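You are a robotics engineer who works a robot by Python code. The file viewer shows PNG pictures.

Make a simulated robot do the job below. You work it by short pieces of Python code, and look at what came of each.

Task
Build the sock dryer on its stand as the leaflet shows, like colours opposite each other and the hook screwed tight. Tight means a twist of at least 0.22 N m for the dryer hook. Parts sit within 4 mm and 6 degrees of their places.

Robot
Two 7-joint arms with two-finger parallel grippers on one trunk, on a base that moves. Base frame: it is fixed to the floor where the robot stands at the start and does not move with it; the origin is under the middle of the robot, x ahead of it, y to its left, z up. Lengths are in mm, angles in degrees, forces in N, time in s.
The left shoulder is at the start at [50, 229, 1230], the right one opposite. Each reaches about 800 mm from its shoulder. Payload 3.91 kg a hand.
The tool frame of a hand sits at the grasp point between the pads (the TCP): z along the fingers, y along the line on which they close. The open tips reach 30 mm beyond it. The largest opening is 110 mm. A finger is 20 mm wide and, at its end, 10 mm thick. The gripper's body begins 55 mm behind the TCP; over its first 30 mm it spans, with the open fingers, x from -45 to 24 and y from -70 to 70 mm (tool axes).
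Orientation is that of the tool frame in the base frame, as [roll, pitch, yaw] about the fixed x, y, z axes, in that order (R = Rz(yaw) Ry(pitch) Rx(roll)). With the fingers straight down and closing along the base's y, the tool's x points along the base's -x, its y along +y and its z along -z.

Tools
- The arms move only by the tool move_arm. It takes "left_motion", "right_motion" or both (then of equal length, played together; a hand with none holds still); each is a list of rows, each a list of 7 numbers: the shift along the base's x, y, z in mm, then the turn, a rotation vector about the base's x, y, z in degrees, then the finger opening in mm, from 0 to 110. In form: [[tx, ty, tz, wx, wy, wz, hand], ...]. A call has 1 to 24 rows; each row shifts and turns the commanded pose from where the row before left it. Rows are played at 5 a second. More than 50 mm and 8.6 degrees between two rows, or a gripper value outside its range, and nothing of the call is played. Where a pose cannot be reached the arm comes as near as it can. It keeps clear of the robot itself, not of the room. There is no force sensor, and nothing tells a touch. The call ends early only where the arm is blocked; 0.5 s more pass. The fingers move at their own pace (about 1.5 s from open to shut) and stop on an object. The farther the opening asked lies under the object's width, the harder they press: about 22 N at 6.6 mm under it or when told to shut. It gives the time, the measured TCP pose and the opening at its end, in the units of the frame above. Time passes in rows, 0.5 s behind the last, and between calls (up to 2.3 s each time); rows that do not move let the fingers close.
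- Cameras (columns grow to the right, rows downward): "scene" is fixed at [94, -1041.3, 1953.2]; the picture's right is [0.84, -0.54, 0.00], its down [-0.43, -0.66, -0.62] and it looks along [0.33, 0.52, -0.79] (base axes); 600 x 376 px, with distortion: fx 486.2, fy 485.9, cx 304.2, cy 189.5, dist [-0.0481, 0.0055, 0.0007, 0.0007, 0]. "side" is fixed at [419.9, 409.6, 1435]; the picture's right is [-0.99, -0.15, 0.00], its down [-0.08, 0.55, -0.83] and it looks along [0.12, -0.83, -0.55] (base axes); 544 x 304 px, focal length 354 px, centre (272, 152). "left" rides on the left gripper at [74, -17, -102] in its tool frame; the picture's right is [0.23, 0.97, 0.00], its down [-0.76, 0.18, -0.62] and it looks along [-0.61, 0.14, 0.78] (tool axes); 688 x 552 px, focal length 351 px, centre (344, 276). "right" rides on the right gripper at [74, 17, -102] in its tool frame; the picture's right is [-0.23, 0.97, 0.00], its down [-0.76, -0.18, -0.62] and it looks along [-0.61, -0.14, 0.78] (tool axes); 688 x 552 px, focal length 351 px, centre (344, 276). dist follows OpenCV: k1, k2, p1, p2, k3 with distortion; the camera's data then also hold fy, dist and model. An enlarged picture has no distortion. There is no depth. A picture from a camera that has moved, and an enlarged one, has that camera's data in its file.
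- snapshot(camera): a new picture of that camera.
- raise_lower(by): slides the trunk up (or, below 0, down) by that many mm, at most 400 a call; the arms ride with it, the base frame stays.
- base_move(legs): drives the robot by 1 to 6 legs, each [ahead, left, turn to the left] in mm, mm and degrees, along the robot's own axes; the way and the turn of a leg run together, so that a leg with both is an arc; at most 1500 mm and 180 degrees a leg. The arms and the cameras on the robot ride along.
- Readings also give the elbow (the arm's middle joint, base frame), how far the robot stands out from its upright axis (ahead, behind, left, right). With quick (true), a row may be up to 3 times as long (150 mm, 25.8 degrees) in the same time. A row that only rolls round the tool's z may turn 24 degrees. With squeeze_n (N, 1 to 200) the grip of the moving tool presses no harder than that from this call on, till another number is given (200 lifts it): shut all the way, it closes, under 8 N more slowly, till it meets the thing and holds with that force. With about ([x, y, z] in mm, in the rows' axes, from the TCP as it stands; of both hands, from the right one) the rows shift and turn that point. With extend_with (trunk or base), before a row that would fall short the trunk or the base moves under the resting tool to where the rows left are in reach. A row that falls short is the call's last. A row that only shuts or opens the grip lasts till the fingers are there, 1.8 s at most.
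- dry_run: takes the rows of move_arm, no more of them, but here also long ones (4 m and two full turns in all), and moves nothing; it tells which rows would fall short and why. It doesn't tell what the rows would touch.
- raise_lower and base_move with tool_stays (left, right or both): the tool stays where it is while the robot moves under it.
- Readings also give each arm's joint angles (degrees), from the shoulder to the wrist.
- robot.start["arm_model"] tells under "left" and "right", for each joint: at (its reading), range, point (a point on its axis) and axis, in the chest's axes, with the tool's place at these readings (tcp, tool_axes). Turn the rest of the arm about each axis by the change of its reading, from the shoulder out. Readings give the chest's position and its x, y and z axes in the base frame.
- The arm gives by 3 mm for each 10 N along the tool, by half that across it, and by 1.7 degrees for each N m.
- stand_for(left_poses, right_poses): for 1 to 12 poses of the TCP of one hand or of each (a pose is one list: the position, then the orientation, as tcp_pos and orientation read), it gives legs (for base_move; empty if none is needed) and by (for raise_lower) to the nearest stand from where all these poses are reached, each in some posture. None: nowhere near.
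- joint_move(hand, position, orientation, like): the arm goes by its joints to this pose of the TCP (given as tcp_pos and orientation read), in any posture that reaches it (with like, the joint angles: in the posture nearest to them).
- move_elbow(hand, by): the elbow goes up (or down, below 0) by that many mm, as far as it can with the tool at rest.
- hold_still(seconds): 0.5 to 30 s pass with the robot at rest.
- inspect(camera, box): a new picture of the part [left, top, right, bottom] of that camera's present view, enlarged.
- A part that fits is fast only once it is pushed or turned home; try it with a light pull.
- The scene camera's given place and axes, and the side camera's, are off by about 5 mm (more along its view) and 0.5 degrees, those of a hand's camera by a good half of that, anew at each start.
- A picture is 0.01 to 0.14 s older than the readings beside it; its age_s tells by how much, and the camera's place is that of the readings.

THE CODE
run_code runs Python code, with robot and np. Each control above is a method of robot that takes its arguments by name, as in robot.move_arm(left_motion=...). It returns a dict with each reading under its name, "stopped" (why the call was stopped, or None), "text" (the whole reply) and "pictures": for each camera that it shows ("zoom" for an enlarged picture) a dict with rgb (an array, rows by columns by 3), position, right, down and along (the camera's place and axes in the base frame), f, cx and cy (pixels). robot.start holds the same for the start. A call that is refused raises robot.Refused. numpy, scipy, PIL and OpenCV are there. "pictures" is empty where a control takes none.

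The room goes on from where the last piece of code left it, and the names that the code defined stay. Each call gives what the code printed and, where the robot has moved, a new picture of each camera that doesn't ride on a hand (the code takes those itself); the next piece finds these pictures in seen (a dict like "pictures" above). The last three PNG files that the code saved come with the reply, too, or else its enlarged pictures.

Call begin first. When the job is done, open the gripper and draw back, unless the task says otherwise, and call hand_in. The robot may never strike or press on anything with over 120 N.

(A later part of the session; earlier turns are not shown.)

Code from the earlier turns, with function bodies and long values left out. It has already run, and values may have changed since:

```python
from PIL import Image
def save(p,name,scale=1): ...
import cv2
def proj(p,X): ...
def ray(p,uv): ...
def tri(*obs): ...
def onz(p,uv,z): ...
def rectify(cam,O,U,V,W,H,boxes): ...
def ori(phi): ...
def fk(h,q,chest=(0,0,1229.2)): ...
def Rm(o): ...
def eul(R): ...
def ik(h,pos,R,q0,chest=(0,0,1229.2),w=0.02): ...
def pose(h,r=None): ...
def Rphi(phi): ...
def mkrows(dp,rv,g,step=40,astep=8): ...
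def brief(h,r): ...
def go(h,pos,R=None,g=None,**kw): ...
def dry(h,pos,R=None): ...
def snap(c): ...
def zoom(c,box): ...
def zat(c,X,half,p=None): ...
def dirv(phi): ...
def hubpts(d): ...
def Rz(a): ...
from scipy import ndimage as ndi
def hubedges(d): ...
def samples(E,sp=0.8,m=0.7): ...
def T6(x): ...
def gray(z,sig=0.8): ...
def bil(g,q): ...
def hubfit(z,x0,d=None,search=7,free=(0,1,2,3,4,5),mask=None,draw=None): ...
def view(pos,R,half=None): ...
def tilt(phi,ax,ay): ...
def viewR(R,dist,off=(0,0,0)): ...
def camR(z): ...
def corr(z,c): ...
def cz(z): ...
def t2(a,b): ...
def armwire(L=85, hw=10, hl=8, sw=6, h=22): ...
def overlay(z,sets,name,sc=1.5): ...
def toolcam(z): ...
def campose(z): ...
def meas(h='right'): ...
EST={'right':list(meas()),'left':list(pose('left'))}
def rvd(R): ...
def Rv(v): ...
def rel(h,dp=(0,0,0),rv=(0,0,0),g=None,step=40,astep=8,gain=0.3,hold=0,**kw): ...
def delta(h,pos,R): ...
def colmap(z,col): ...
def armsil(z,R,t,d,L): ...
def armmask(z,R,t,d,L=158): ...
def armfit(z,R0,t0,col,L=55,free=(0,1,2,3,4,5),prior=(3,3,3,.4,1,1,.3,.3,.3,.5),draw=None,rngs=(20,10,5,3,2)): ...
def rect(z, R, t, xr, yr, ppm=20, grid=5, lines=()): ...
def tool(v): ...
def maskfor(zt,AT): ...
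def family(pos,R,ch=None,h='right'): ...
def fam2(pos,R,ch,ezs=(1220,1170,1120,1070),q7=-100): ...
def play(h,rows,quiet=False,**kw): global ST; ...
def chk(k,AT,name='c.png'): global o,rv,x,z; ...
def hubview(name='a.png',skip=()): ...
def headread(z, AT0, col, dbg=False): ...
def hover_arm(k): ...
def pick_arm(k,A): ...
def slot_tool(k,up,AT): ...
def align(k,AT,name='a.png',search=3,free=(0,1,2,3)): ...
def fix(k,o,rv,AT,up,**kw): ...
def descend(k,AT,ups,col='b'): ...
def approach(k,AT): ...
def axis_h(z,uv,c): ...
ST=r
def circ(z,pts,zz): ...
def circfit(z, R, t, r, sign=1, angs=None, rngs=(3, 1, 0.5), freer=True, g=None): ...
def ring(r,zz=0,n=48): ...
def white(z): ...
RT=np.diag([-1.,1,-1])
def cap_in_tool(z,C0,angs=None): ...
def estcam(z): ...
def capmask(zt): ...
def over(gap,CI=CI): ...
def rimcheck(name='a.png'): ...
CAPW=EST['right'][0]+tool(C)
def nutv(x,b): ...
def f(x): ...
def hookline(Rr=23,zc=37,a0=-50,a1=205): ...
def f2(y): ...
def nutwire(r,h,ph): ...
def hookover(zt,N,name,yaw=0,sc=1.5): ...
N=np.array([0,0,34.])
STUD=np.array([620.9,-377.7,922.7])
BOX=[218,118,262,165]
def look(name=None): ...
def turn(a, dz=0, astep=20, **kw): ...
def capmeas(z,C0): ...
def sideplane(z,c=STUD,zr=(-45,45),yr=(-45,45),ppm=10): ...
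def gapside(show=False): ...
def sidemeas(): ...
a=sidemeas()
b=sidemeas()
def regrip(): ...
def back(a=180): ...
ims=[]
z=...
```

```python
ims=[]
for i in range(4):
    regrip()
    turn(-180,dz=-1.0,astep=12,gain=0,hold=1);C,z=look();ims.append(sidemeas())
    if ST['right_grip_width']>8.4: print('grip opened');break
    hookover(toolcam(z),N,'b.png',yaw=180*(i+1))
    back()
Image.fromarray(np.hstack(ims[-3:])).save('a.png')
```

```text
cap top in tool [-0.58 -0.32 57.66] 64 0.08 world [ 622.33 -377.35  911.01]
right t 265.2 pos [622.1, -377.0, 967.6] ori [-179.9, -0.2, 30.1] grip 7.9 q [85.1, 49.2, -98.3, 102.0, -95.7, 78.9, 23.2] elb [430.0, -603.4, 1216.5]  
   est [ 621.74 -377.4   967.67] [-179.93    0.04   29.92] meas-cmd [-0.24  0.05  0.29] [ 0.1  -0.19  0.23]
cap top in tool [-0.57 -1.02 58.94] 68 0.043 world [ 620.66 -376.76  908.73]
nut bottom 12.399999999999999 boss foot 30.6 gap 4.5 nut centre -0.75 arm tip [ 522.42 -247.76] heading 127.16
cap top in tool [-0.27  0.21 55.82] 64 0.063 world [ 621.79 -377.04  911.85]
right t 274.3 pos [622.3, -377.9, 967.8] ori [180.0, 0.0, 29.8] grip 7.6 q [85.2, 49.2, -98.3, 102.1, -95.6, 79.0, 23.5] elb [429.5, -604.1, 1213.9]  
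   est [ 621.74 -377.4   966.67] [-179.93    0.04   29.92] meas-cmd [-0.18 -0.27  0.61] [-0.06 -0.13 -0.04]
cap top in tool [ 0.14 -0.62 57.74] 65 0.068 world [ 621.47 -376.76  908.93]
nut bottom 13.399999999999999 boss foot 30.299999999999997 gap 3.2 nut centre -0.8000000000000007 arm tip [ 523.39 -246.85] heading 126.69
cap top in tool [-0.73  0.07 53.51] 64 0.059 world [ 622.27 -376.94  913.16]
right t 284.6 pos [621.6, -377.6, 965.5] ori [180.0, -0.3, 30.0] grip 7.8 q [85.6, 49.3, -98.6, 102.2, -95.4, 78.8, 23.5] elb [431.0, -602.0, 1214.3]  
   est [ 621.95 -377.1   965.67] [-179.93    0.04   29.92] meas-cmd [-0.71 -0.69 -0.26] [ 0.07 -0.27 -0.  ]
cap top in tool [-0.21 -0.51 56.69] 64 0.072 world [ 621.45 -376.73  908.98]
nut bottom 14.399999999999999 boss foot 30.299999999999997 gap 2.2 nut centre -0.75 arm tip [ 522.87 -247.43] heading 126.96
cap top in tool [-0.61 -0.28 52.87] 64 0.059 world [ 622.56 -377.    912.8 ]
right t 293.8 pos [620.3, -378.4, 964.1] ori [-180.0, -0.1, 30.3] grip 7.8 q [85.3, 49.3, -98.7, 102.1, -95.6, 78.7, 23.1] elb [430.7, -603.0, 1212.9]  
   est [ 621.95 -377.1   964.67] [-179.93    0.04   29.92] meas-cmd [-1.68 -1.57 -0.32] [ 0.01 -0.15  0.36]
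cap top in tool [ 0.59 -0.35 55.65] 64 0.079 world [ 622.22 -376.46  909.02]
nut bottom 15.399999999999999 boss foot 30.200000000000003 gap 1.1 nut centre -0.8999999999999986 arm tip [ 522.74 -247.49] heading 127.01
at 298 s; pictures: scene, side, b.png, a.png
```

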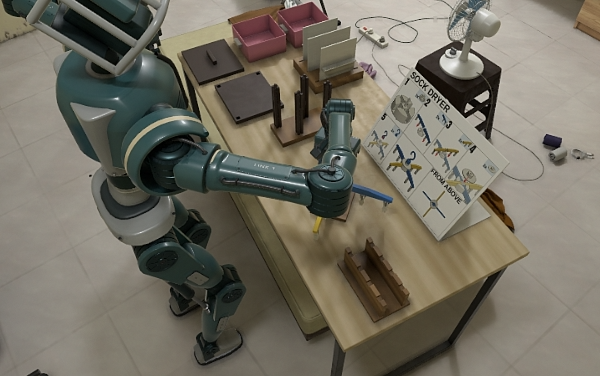

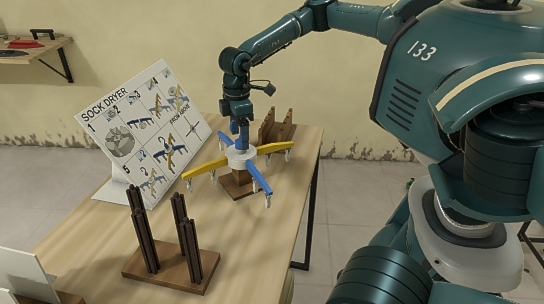

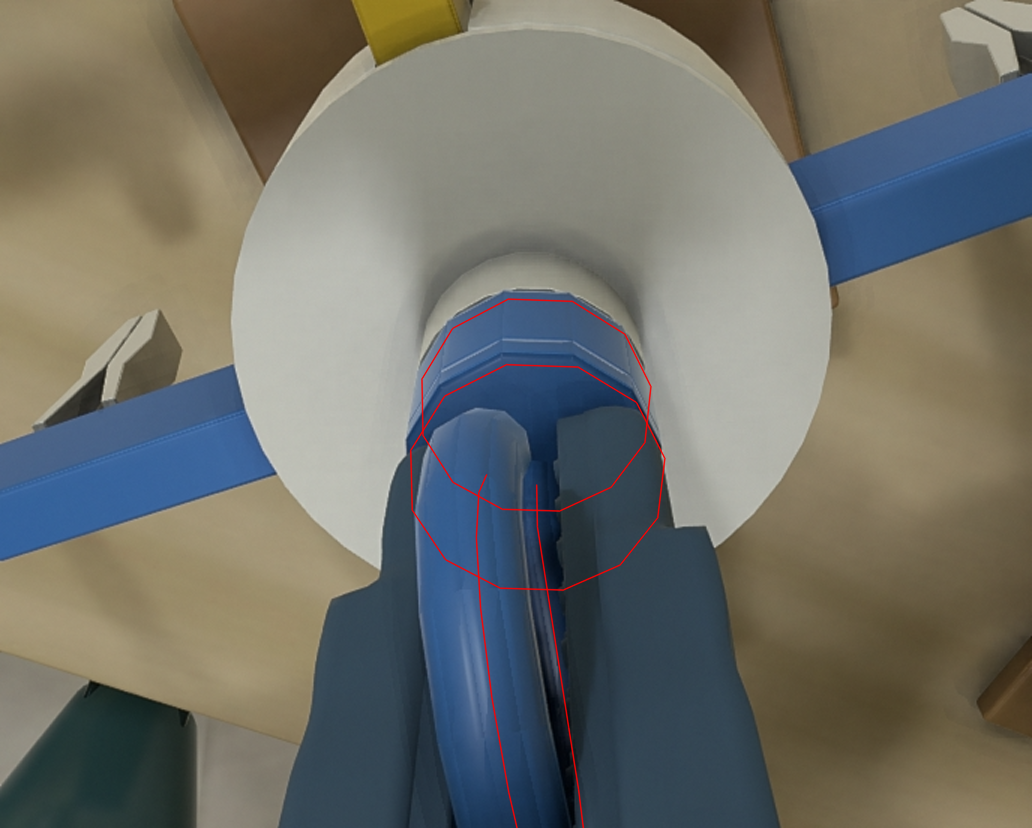

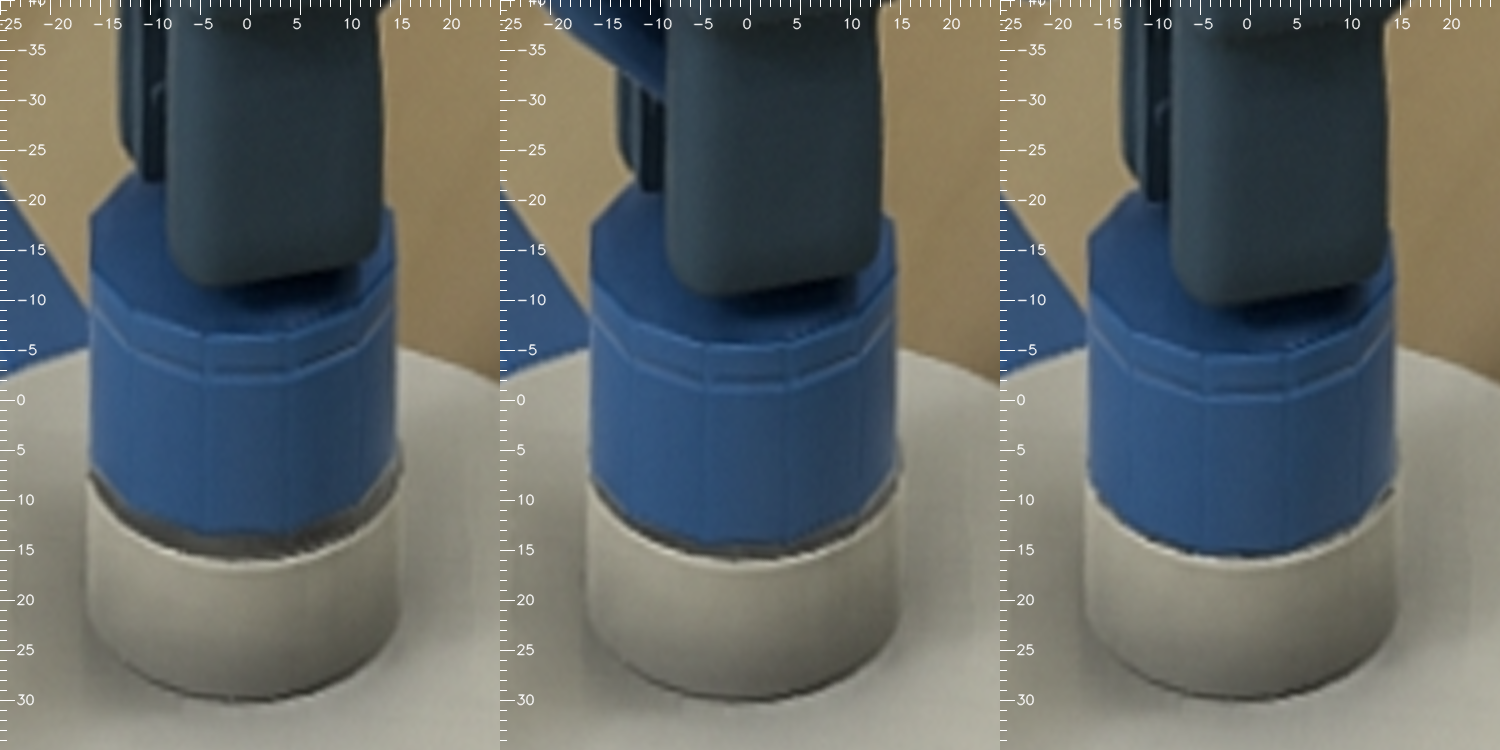

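```python
C,z=look('a.png');zt=toolcam(z)
z=cz(zat('right',CAPW+[0,0,20],110));zt=toolcam(z)
Image.fromarray(rect(zt,RT,N,(-25,25),(-25,25),16,lines=[(nutwire(16,0,0),(255,0,0))])).save('b.png')
```

```text
cap top in tool [ 0.37 -0.25 51.14] 64 0.052 world [ 621.69 -377.47  913.52]
at 298 s; pictures: a.png, b.png
```

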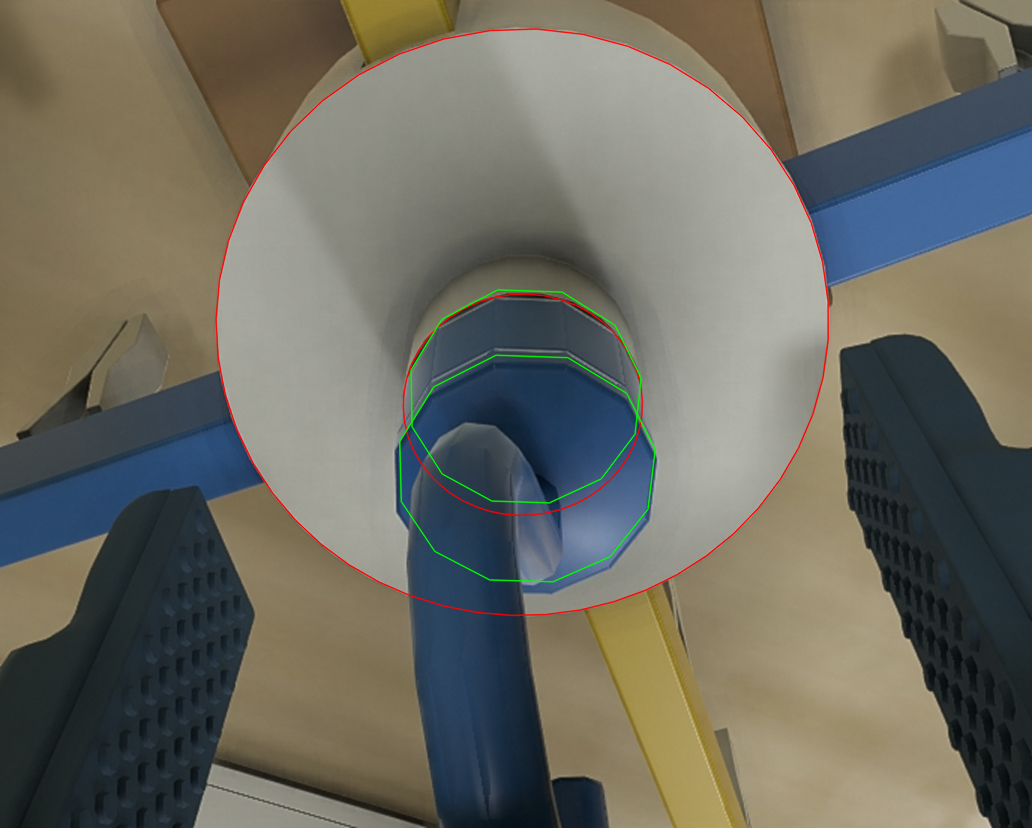

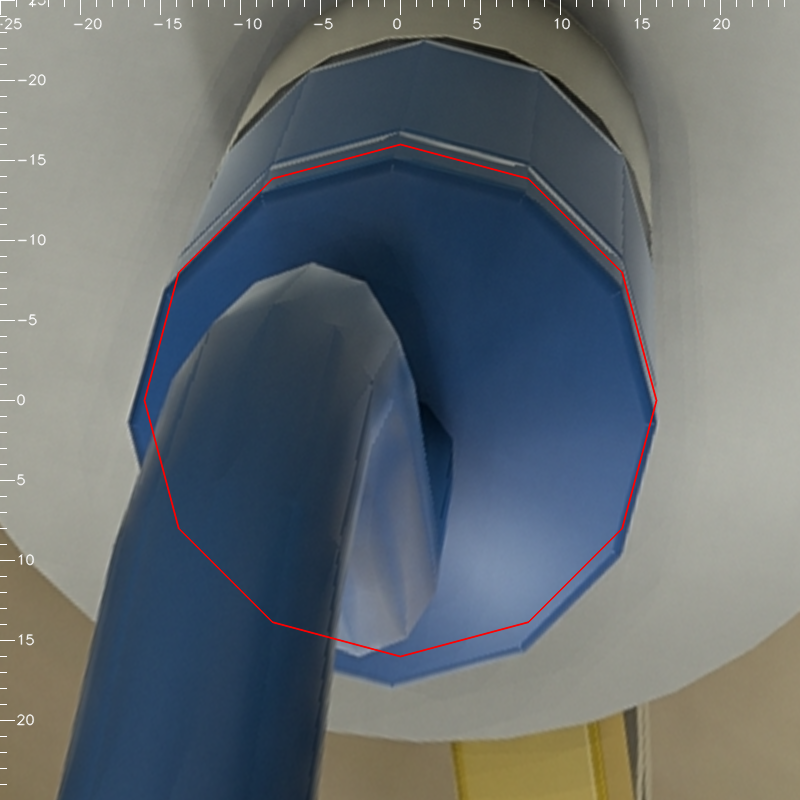

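```python
print(ST['text']);print(EST['right'][0],meas()[0])
a=sidemeas()
save(zoom('side',[205,95,280,190]),'c.png',2)
Image.fromarray(a).save('a.png')
```

```text
clock: 297.6
left_tcp_pos: [368.5, 261.3, 1026.4]
left_orientation: [180.0, 0.0, 179.7]
left_grip_width: 110.0
left_joint angles: [76.8, 118.8, -86.0, 141.7, -91.9, 80.4, -156.8]
left_elbow: [88.8, 360.5, 1266.1]
right_tcp_pos: [623.4, -377.5, 961.5]
right_orientation: [179.9, -0.3, -149.7]
right_grip_width: 74.5
right_joint angles: [86.9, 48.5, -101.4, 101.4, -94.6, 77.2, -157.0]
right_elbow: [432.6, -599.8, 1221.8]
right joints allow a turn about the tool's z of: [330.0, -10.0]
trunk travel left (down, up): [-455.0, 48.0]
robot x, y, heading: [164.2, -149.5, -0.3]
stands out: [507.0, 295.0, 570.0, 515.0]
chest position: [167.3, -151.0, 1235.3]
chest axes: [[1.0, -0.0042, -0.0001], [0.0042, 1.0, 0.0], [0.0001, 0.0, 1.0]]
[ 621.95 -377.1   964.67] [ 622.87 -377.43  960.85]
nut bottom 15.299999999999997 boss foot 30.1 gap 1.1 nut centre -8.149999999999999 arm tip [ 522.43 -247.77] heading 127.16
at 298 s; pictures: c.png, a.png
```

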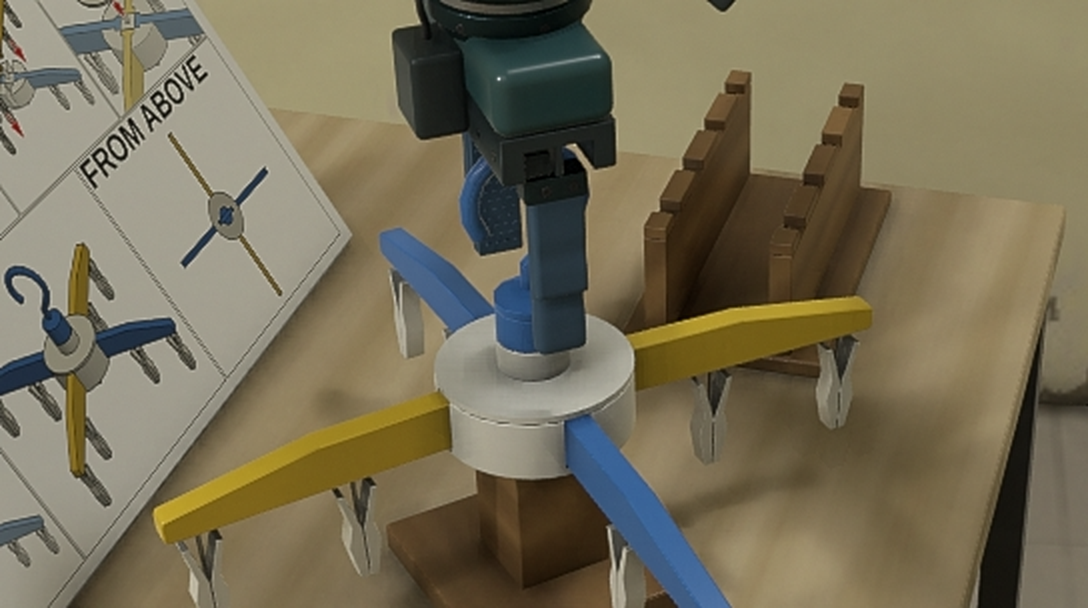

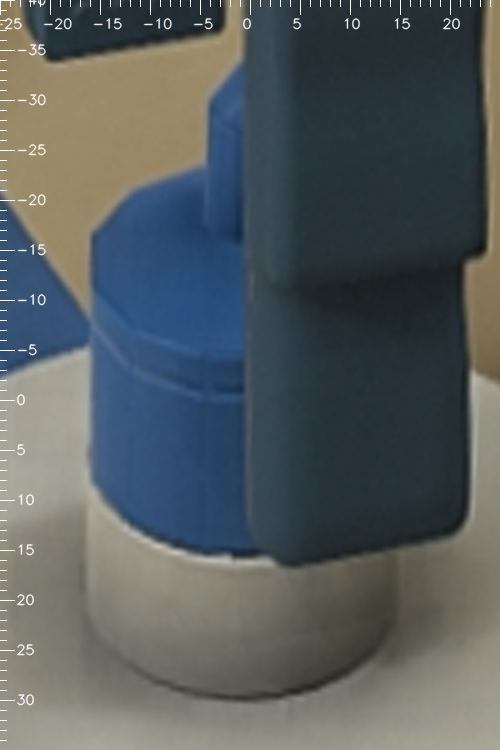

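```python
r=robot.hold_still(seconds=1.5);ST=r;brief('right',r);print(r['chest position']);C,z=look()
rel('right',gain=0,hold=1);print(ST['chest position']);C,z=look()
```

```text
right t 299.1 pos [623.1, -377.7, 961.2] ori [179.8, -0.3, -149.9] grip 74.5 q [86.9, 48.5, -101.5, 101.4, -94.6, 77.1, -156.7] elb [432.6, -599.8, 1221.8]  
[166.7, -149.4, 1236.5]
cap top in tool [ 0.03 -0.18 51.37] 64 0.052 world [ 621.96 -377.24  913.3 ]
right t 299.5 pos [623.2, -377.7, 961.2] ori [179.8, -0.3, -149.9] grip 74.5 q [86.9, 48.5, -101.5, 101.4, -94.6, 77.1, -156.7] elb [432.6, -599.8, 1221.8]  
   est [ 621.95 -377.1   964.67] [ 179.93   -0.04 -150.08] meas-cmd [ 0.57 -0.52 -4.33] [-0.05  0.27  0.19]
[166.7, -149.4, 1236.5]
cap top in tool [ 0.03 -0.18 51.4 ] 64 0.061 world [ 621.95 -377.23  913.27]
at 300 s; pictures: scene, side, 821_zoom.png, 825_zoom.png
```

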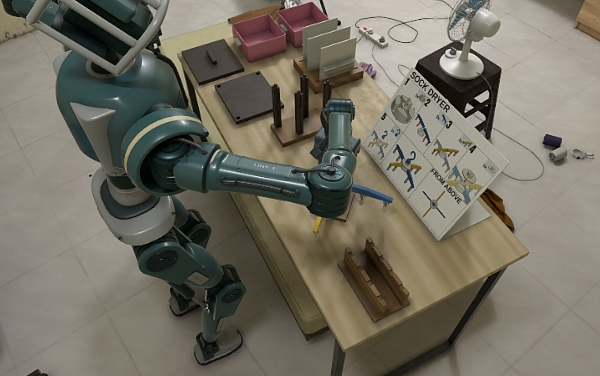

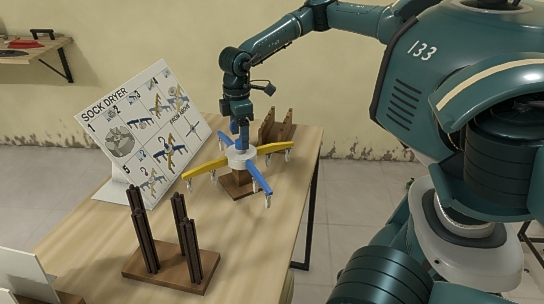

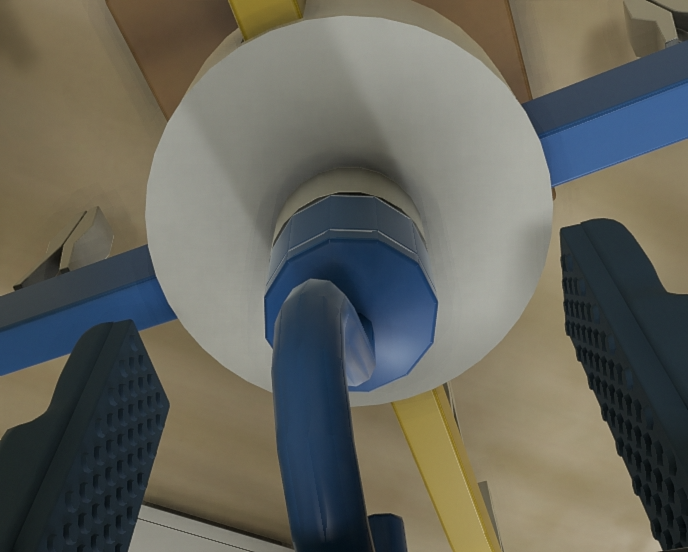

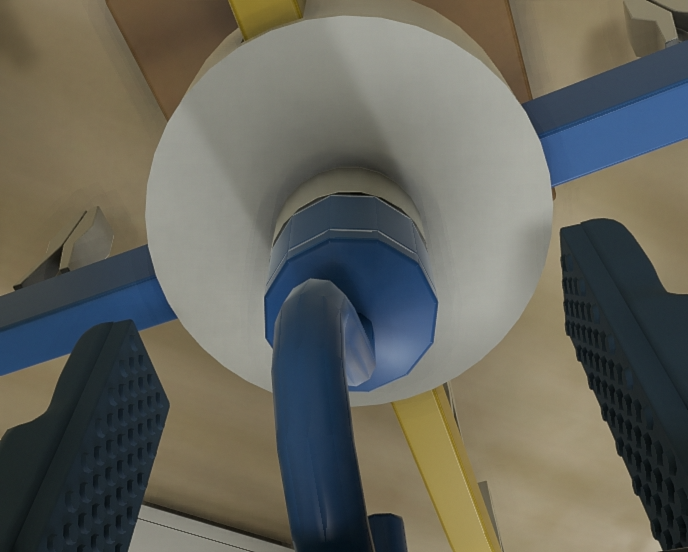

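```python
def look(name=None):
    z=cz(zat('right',CAPW,150));C0=EST['right'][1].T@(CAPW-meas()[0]);C,n,e=capmeas(z,C0)
    print('   cap top in tool',C,n,e,'read',ST['right_tcp_pos'],'chest z',ST['chest position'][2],'grip',ST['right_grip_width'])
    if name: overlay(toolcam(z),[(ring(16)+ring(43.3,-14),RT,C,(255,0,0)),(nutwire(16,20.5,0),RT,N,(0,255,0))],name)
    return C,z
rel('right',(0,0,4),step=2,gain=0,hold=1,quiet=True);C,z=look()
rel('right',g=44,gain=0,quiet=True);C,z=look()
rel('right',g=18,gain=0,quiet=True);C,z=look('a.png')
```

```text
cap top in tool [-0.56 -1.32 54.98] 64 0.051 read [622.1, -377.9, 964.2] chest z 1236.5 grip 74.5
   cap top in tool [ 0.15 -0.47 56.64] 77 0.245 read [622.1, -378.0, 964.3] chest z 1236.5 grip 44.6
   cap top in tool [-0.49 -0.95 55.31] 64 0.058 read [622.1, -378.0, 964.3] chest z 1236.5 grip 18.4
at 302 s; pictures: scene, side, a.png
```

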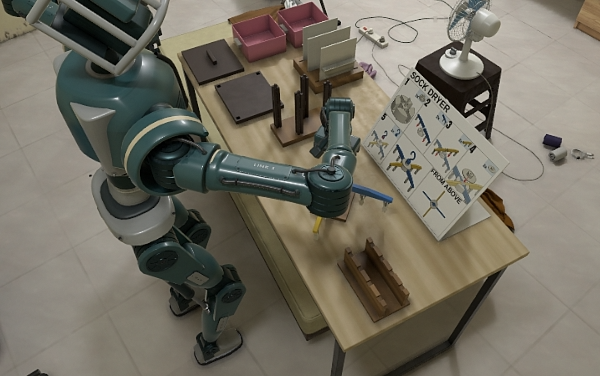

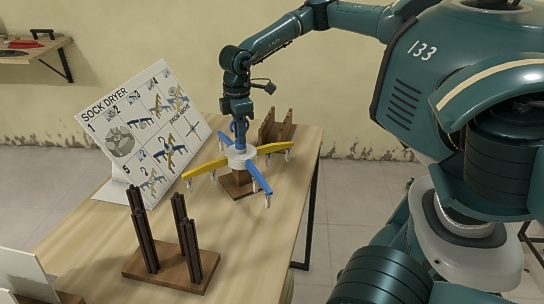

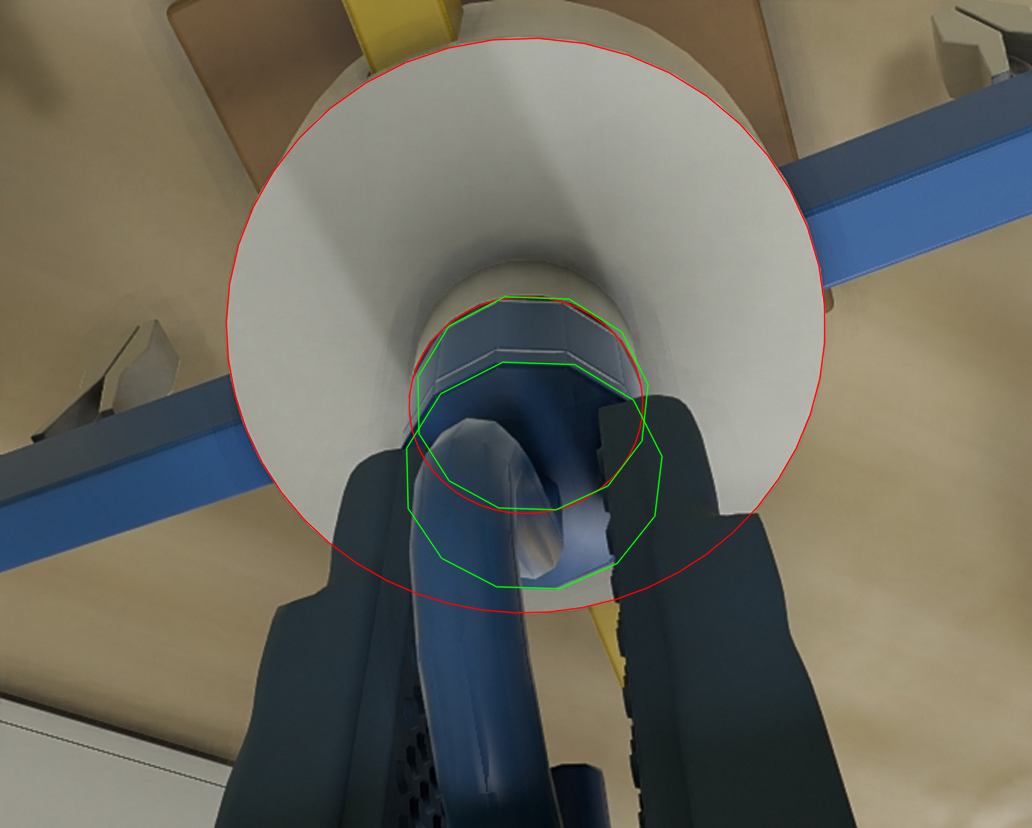

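```python
rel('right',tool([-.1,-.5,0]),gain=0,quiet=True)
rel('right',g=0,gain=0,quiet=True);C,z=look()
EST['right'][0][2]=964.5
RB=[250,120,430,300]
def ringmeas():
    # sideways place of the ring's near limb in the tool frame (x about +24 mm), by its two silhouette edges
    z=toolcam(cz(zoom('right',RB)));a=ndi.gaussian_filter(z['rgb'].astype(float),(.8,.8,0))
    return z
def ringshift(z,z0):
    # shift of the near limb and of the nut's near face between two pictures, in mm along the tool's y
    out=[]
    for c,xr,yr in (((24,0,-13),(-6,8),(-5.2,4.6)),((15,0,34),(-7,0),(-10,10))):
        A=rect(z0,RT,np.array(c,float),xr,yr,20,grid=0).astype(np.float32);B=rect(z,RT,np.array(c,float),xr,(yr[0]-5,yr[1]+5),20,grid=0).astype(np.float32)
        f=lambda im: np.ascontiguousarray(ndi.gaussian_gradient_magnitude(im.mean(2),1.5))
        m=cv2.matchTemplate(f(B),f(A),cv2.TM_CCOEFF_NORMED)[0];out.append((round((m.argmax()-100)/20,2),round(float(m.max()),2)))
    return out
Z0=ringmeas();save(Z0,'b.png')
TOT=0
def step(a,show=False):
    global TOT,zr
    turn(-a,dz=-a/180,astep=3,gain=0,hold=1,quiet=True);TOT+=a
    zr=ringmeas();pm,Rm_=meas()
    print(TOT,'grip',ST['right_grip_width'],'yaw lag',round(rvd(Rm_@EST['right'][1].T)[2],2),'z',round(pm[2]-EST['right'][0][2],1),'ring/nut shift',ringshift(zr,Z0),end=' | ')
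    return sidemeas()
ims=[sidemeas()]
for i in range(2): ims.append(step(15))
Image.fromarray(np.hstack(ims)).save('a.png');save(zr,'c.png')
```

```text
cap top in tool [ 0.09 -0.5  56.05] 64 0.047 read [623.1, -377.6, 965.1] chest z 1236.5 grip 8.3
nut bottom 15.200000000000003 boss foot 29.9 gap 1.0 nut centre -0.75 arm tip [ 522.5  -248.02] heading 127.19
15 grip 7.9 yaw lag -0.07 z 1.1 ring/nut shift [(np.float64(0.0), 0.97), (np.float64(0.05), 0.93)] | nut bottom 15.399999999999999 boss foot 30.0 gap 0.9 nut centre -0.8500000000000014 arm tip [ 523.78 -246.75] heading 126.56
30 grip 7.9 yaw lag 0.18 z 0.4 ring/nut shift [(np.float64(0.0), 0.96), (np.float64(0.05), 0.91)] | nut bottom 15.299999999999997 boss foot 30.0 gap 1.0 nut centre -0.6499999999999986 arm tip [ 523.81 -246.79] heading 126.56
at 306 s; pictures: scene, side, b.png, a.png, c.png
```

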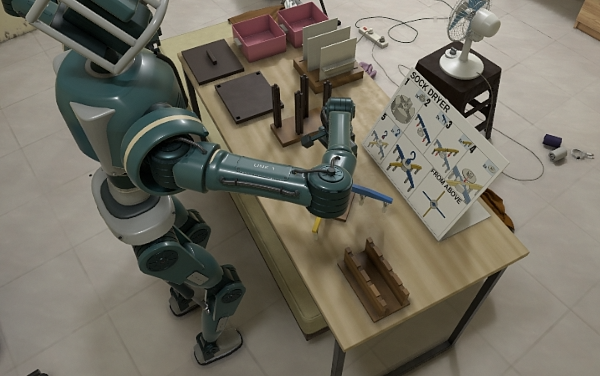

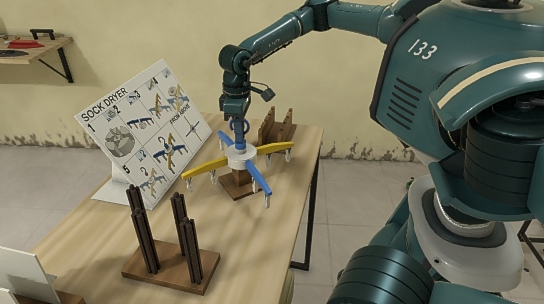

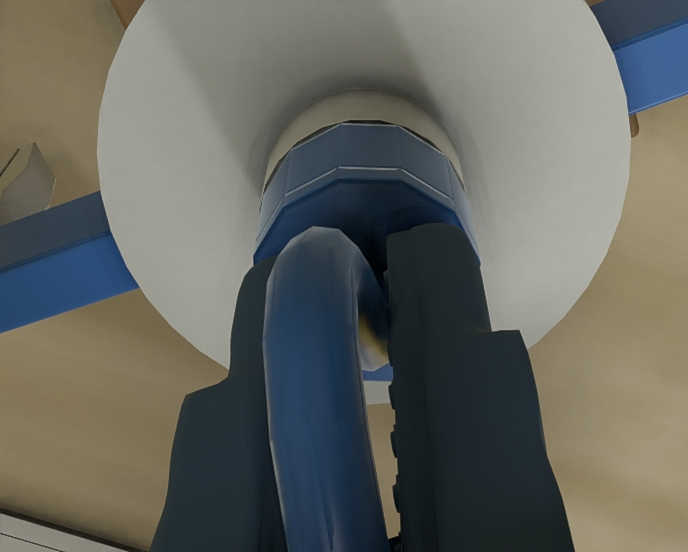

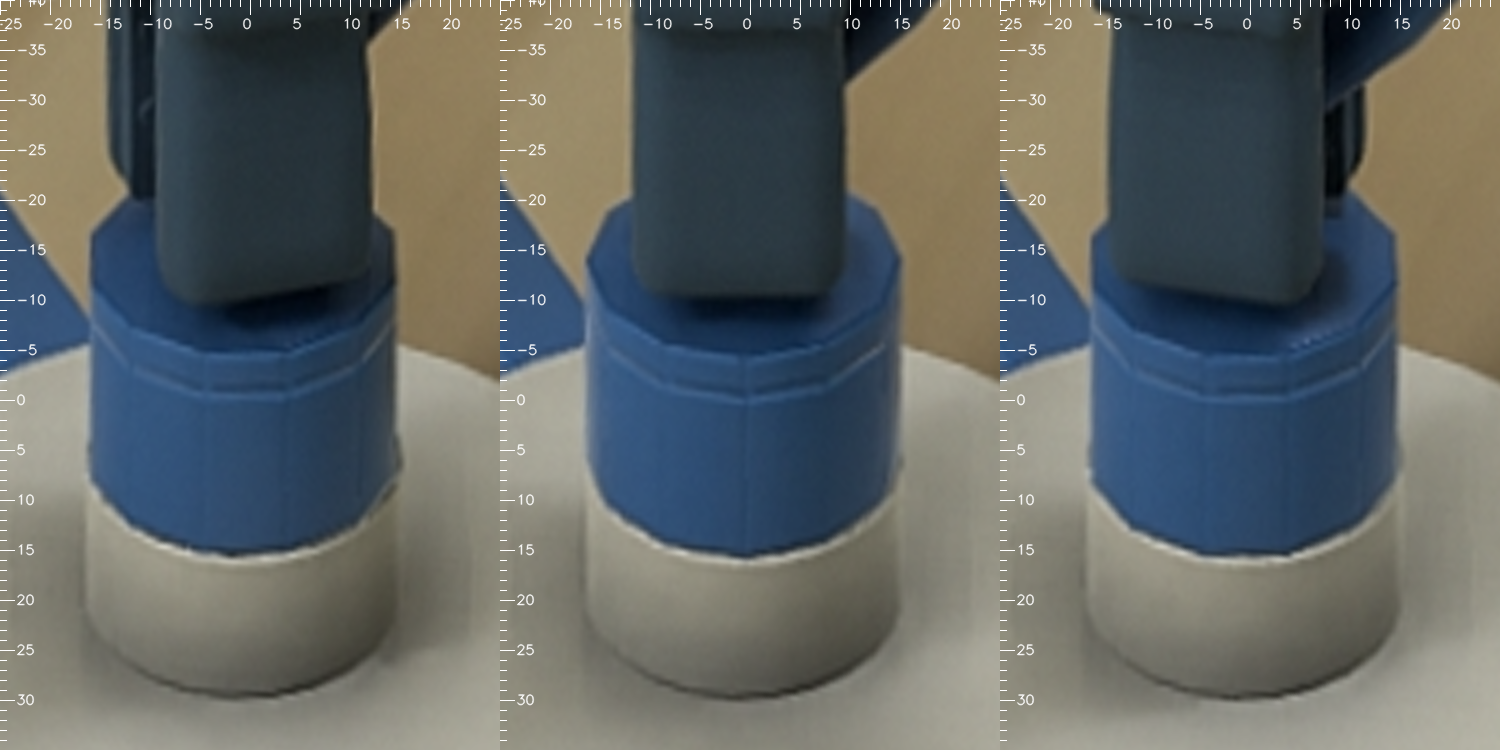

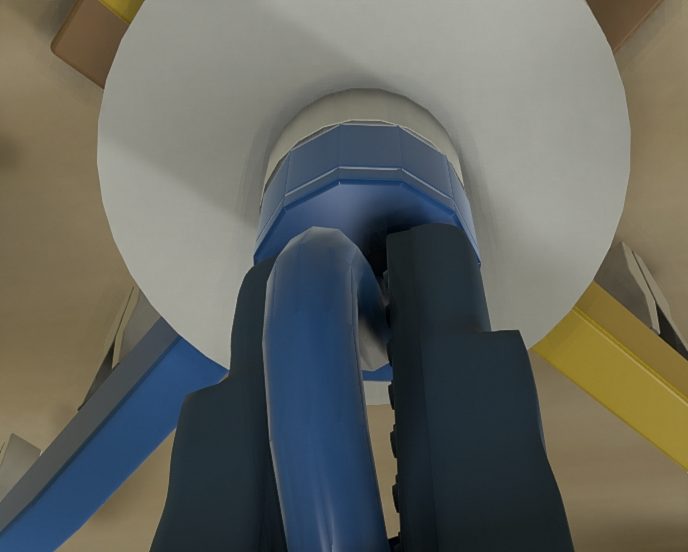

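```python
rel('right',(0,0,-1.0),gain=0,quiet=True)
LOG=[]
def ringshift(z,z0):
    out=[]
    for c,xr,yr in (((24,0,-13),(-6,8),(-5.2,4.6)),((15,0,34),(-7,0),(-10,10))):
        A=rect(z0,RT,np.array(c,float),xr,yr,20,grid=0).astype(np.float32);B=rect(z,RT,np.array(c,float),xr,(yr[0]-5,yr[1]+5),20,grid=0).astype(np.float32)
        f=lambda im: np.ascontiguousarray(ndi.gaussian_gradient_magnitude(im.mean(2),1.5))
        m=cv2.matchTemplate(f(B),f(A),cv2.TM_CCOEFF_NORMED)[0];out+=[float((m.argmax()-100)/20),round(float(m.max()),2)]
    return out
ims=[]
for i in range(8):
    ims.append(step(12))
    s_=ringshift(zr,Z0)
    if abs(s_[0])>=.15 or ST['right_grip_width']>8.5: break
Image.fromarray(np.hstack(ims[-3:])).save('a.png');save(zr,'c.png')
```

```text
42 grip 7.9 yaw lag 0.24 z 1.3 ring/nut shift [0.0, 0.93, 0.05, 0.89] | nut bottom 15.5 boss foot 30.0 gap 0.8 nut centre -0.9499999999999993 arm tip [ 523.85 -247.  ] heading 126.6
54 grip 7.9 yaw lag 0.19 z 1.3 ring/nut shift [-0.05, 0.91, 0.05, 0.87] | nut bottom 15.600000000000001 boss foot 30.200000000000003 gap 0.9 nut centre -0.6499999999999986 arm tip [ 523.81 -246.84] heading 126.57
66 grip 7.9 yaw lag 0.33 z 2.0 ring/nut shift [-0.05, 0.9, 0.05, 0.85] | nut bottom 15.600000000000001 boss foot 30.200000000000003 gap 0.9 nut centre -0.8999999999999986 arm tip [ 523.9  -247.27] heading 126.64
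78 grip 7.9 yaw lag -0.12 z 1.5 ring/nut shift [-0.05, 0.88, 0.05, 0.83] | nut bottom 15.700000000000003 boss foot 30.200000000000003 gap 0.8 nut centre -0.75 arm tip [ 523.95 -247.55] heading 126.68
90 grip 7.9 yaw lag 0.2 z 1.8 ring/nut shift [-0.05, 0.87, 0.1, 0.8] | nut bottom 15.799999999999997 boss foot 30.4 gap 0.9 nut centre -0.6999999999999993 arm tip [ 523.95 -247.5 ] heading 126.67
102 grip 7.9 yaw lag 0.1 z 1.7 ring/nut shift [-0.05, 0.87, 0.05, 0.77] | nut bottom 15.700000000000003 boss foot 30.4 gap 1.0 nut centre -1.1999999999999993 arm tip [ 523.82 -248.58] heading 126.94
114 grip 7.9 yaw lag 0.21 z 1.7 ring/nut shift [-0.05, 0.87, 0.05, 0.76] | nut bottom 16.0 boss foot 30.5 gap 0.8 nut centre -0.75 arm tip [ 523.83 -248.31] heading 126.88
126 grip 7.9 yaw lag -0.12 z 1.9 ring/nut shift [-0.05, 0.86, 0.0, 0.78] | nut bottom 16.1 boss foot 30.6 gap 0.8 nut centre -1.1000000000000014 arm tip [ 523.82 -248.56] heading 126.93
at 317 s; pictures: scene, side, a.png, c.png
```

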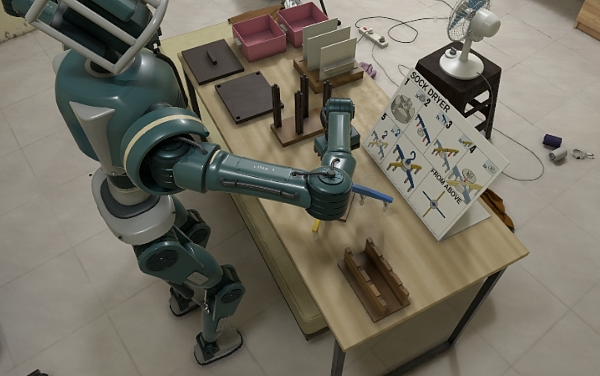

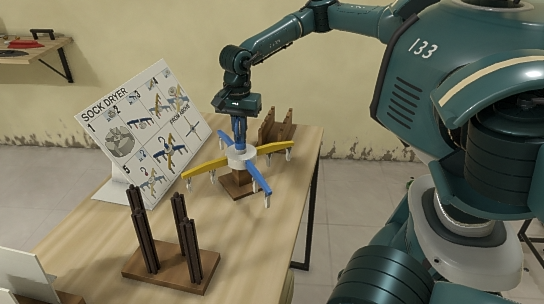

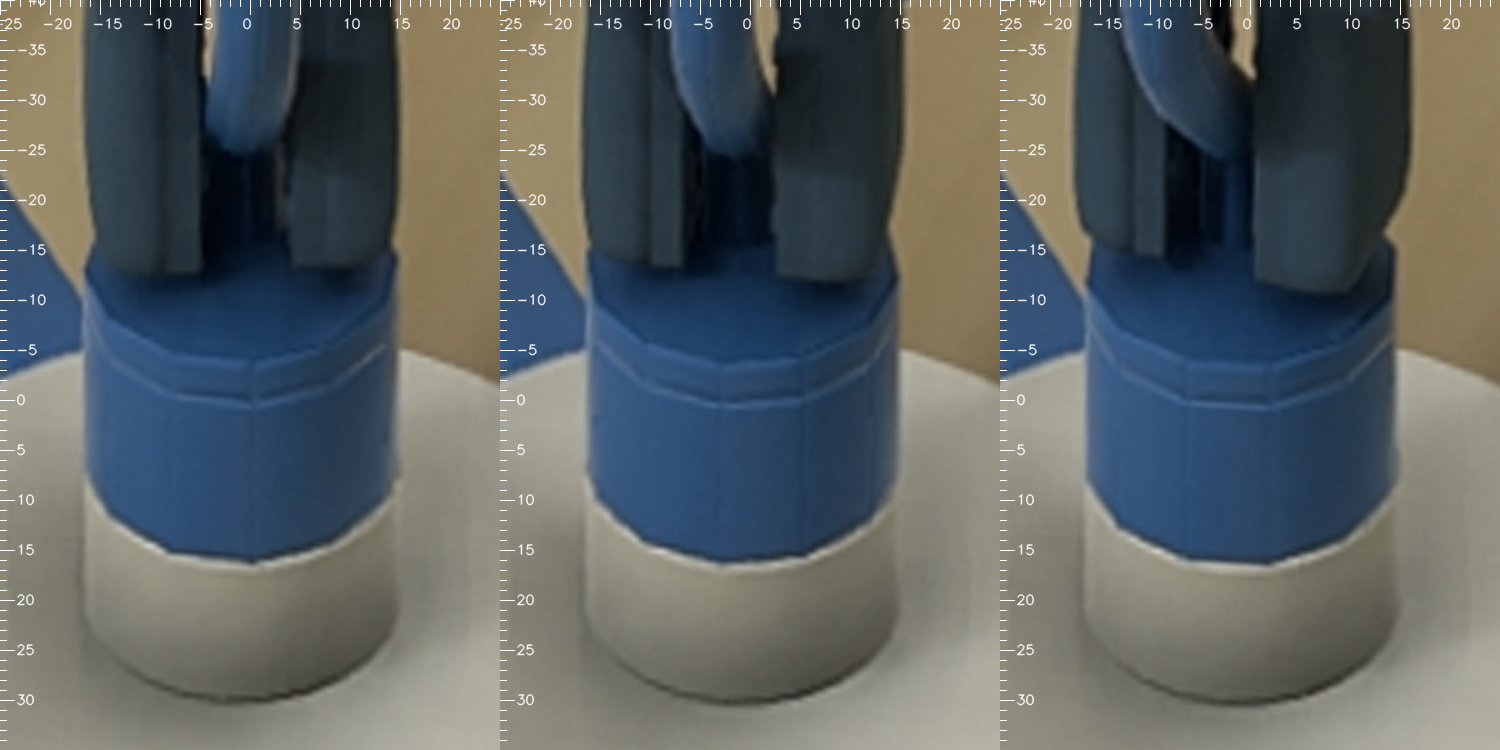

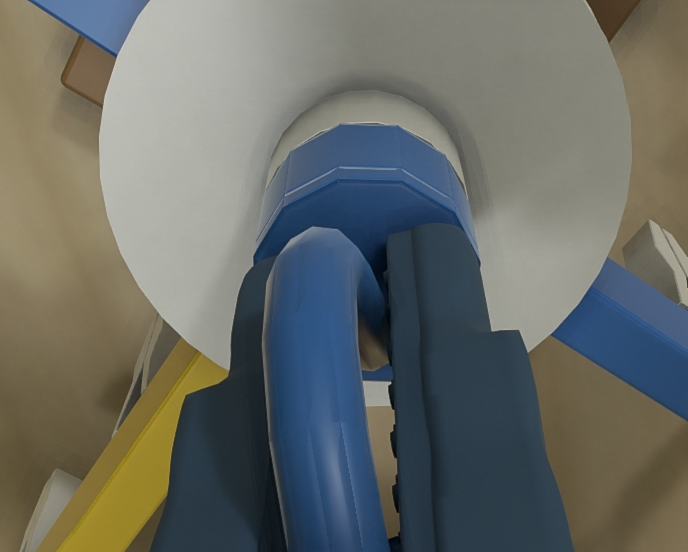

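```python
ims=[]
for i in range(8):
    ims.append(step(8))
    s_=ringshift(zr,Z0)
    if abs(s_[0])>=.15 or ST['right_grip_width']>8.3: break
Image.fromarray(np.hstack(ims[-3:])).save('a.png');save(zr,'c.png')
save(zoom('side',[200,95,290,205]),'b.png',2)
```

```text
134 grip 7.9 yaw lag -0.17 z 1.7 ring/nut shift [-0.05, 0.84, 0.0, 0.76] | nut bottom 16.1 boss foot 30.6 gap 0.8 nut centre -1.1499999999999986 arm tip [ 523.85 -249.03] heading 127.02
142 grip 7.9 yaw lag 0.24 z 1.9 ring/nut shift [-0.05, 0.86, 0.05, 0.76] | nut bottom 15.899999999999999 boss foot 30.5 gap 0.9 nut centre -1.0500000000000007 arm tip [ 523.99 -249.99] heading 127.19
150 grip 7.9 yaw lag 0.28 z 1.9 ring/nut shift [-0.05, 0.89, 0.05, 0.76] | nut bottom 16.1 boss foot 30.700000000000003 gap 0.9 nut centre -0.8000000000000007 arm tip [ 523.97 -249.23] heading 127.03
158 grip 7.9 yaw lag -0.05 z 1.8 ring/nut shift [-0.05, 0.9, 0.05, 0.75] | nut bottom 16.200000000000003 boss foot 30.700000000000003 gap 0.8 nut centre -1.1000000000000014 arm tip [ 524.09 -249.3 ] heading 127.01
166 grip 7.9 yaw lag -0.03 z 1.7 ring/nut shift [-0.05, 0.9, 0.05, 0.76] | nut bottom 16.200000000000003 boss foot 30.700000000000003 gap 0.8 nut centre -0.8999999999999986 arm tip [ 524.13 -249.72] heading 127.09
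174 grip 7.9 yaw lag 0.06 z 1.5 ring/nut shift [-0.05, 0.9, 0.05, 0.76] | nut bottom 16.1 boss foot 30.700000000000003 gap 0.9 nut centre -0.8500000000000014 arm tip [ 524.18 -250.04] heading 127.15
182 grip 7.9 yaw lag 0.18 z 1.7 ring/nut shift [-0.2, 0.77, 0.05, 0.72] | nut bottom 16.1 boss foot 30.700000000000003 gap 0.9 nut centre -1.0 arm tip [ 524.57 -249.93] heading 127.01
at 324 s; pictures: scene, side, a.png, c.png, b.png
```

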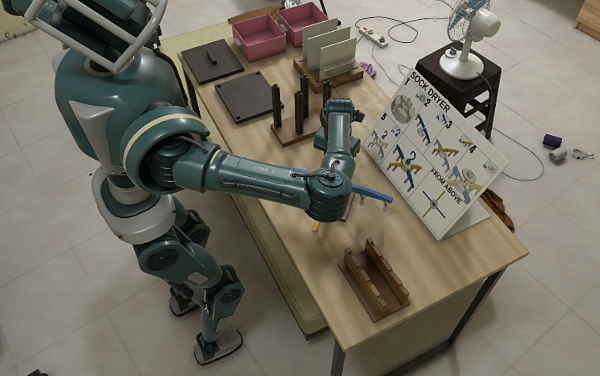

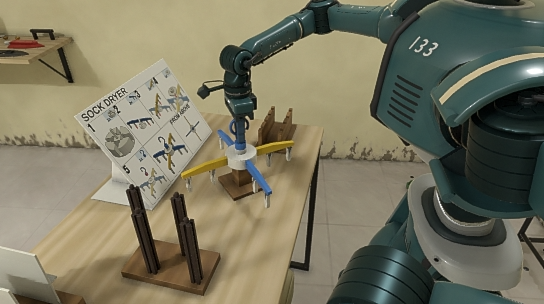

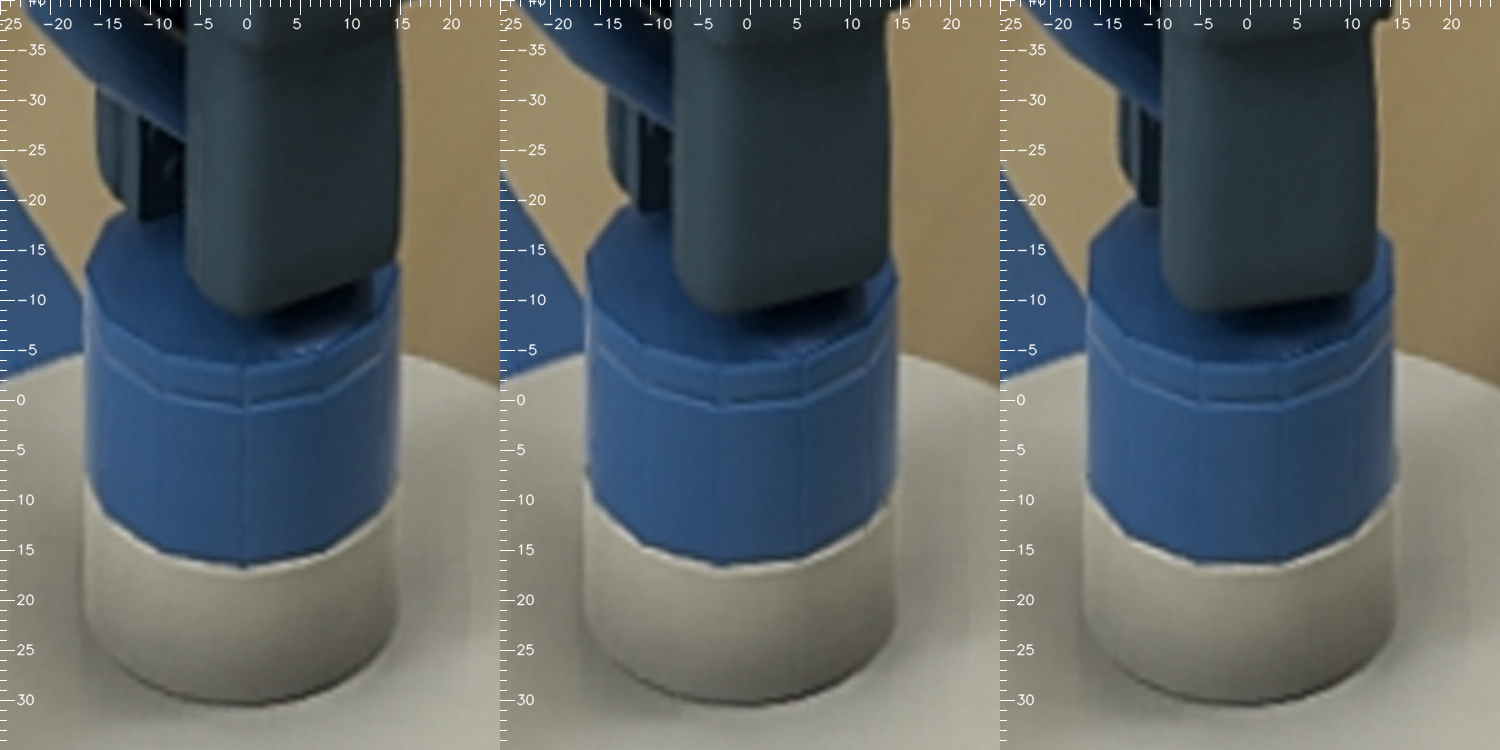

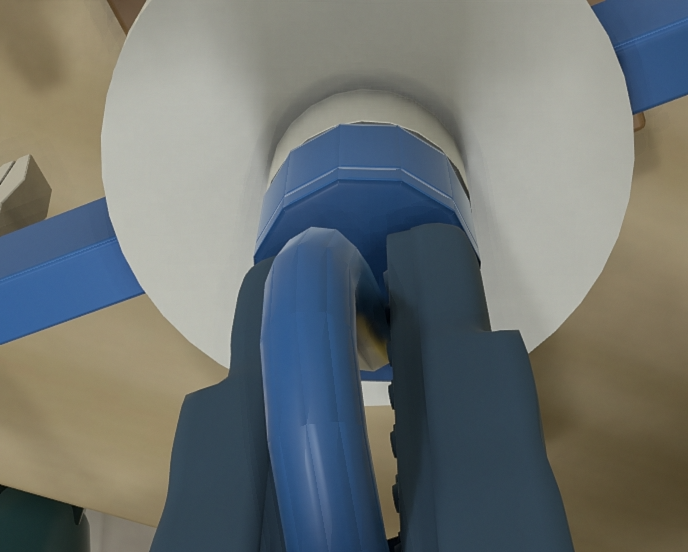

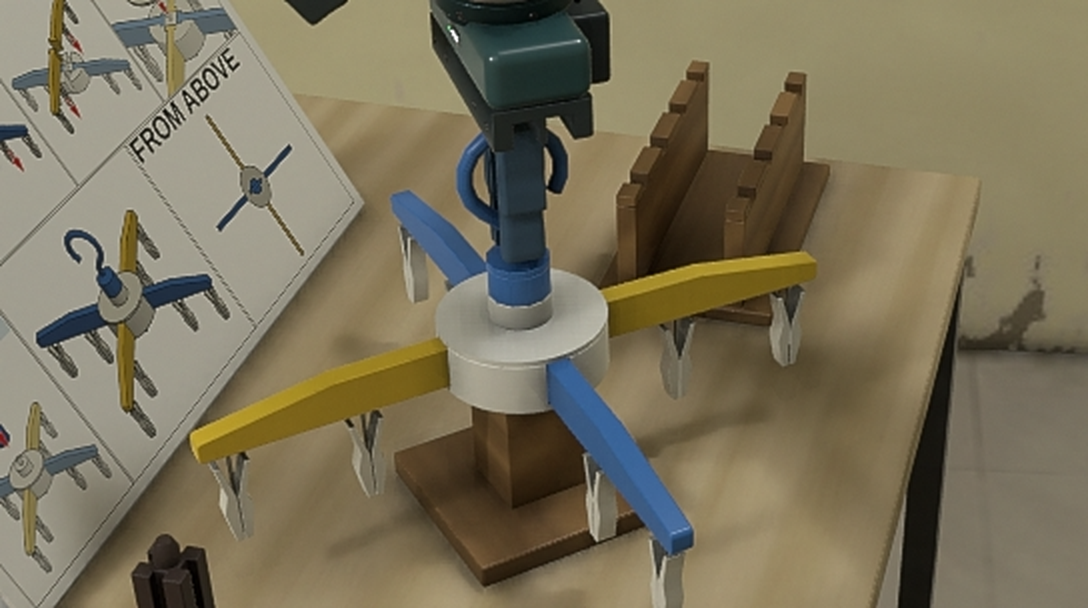

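```python
P0=estcam(snap('right'));save(P0,'a.png',1.5)
im=rect(P0,np.eye(3),np.array([0,0,777.]),(380,720),(-620,-140),2.5,grid=0);Image.fromarray(im).save('b.png')
print(ST['right_joint angles'],ST['right_orientation'],eul(EST['right'][1]))
```

```text
[82.6, 49.4, -96.3, 101.9, -97.3, 79.1, 25.1] [-179.9, -0.4, 28.1] [np.float64(-179.93279130606973), np.float64(0.046845010986490764), np.float64(27.923609329056017)]
at 324 s; pictures: a.png, b.png
```

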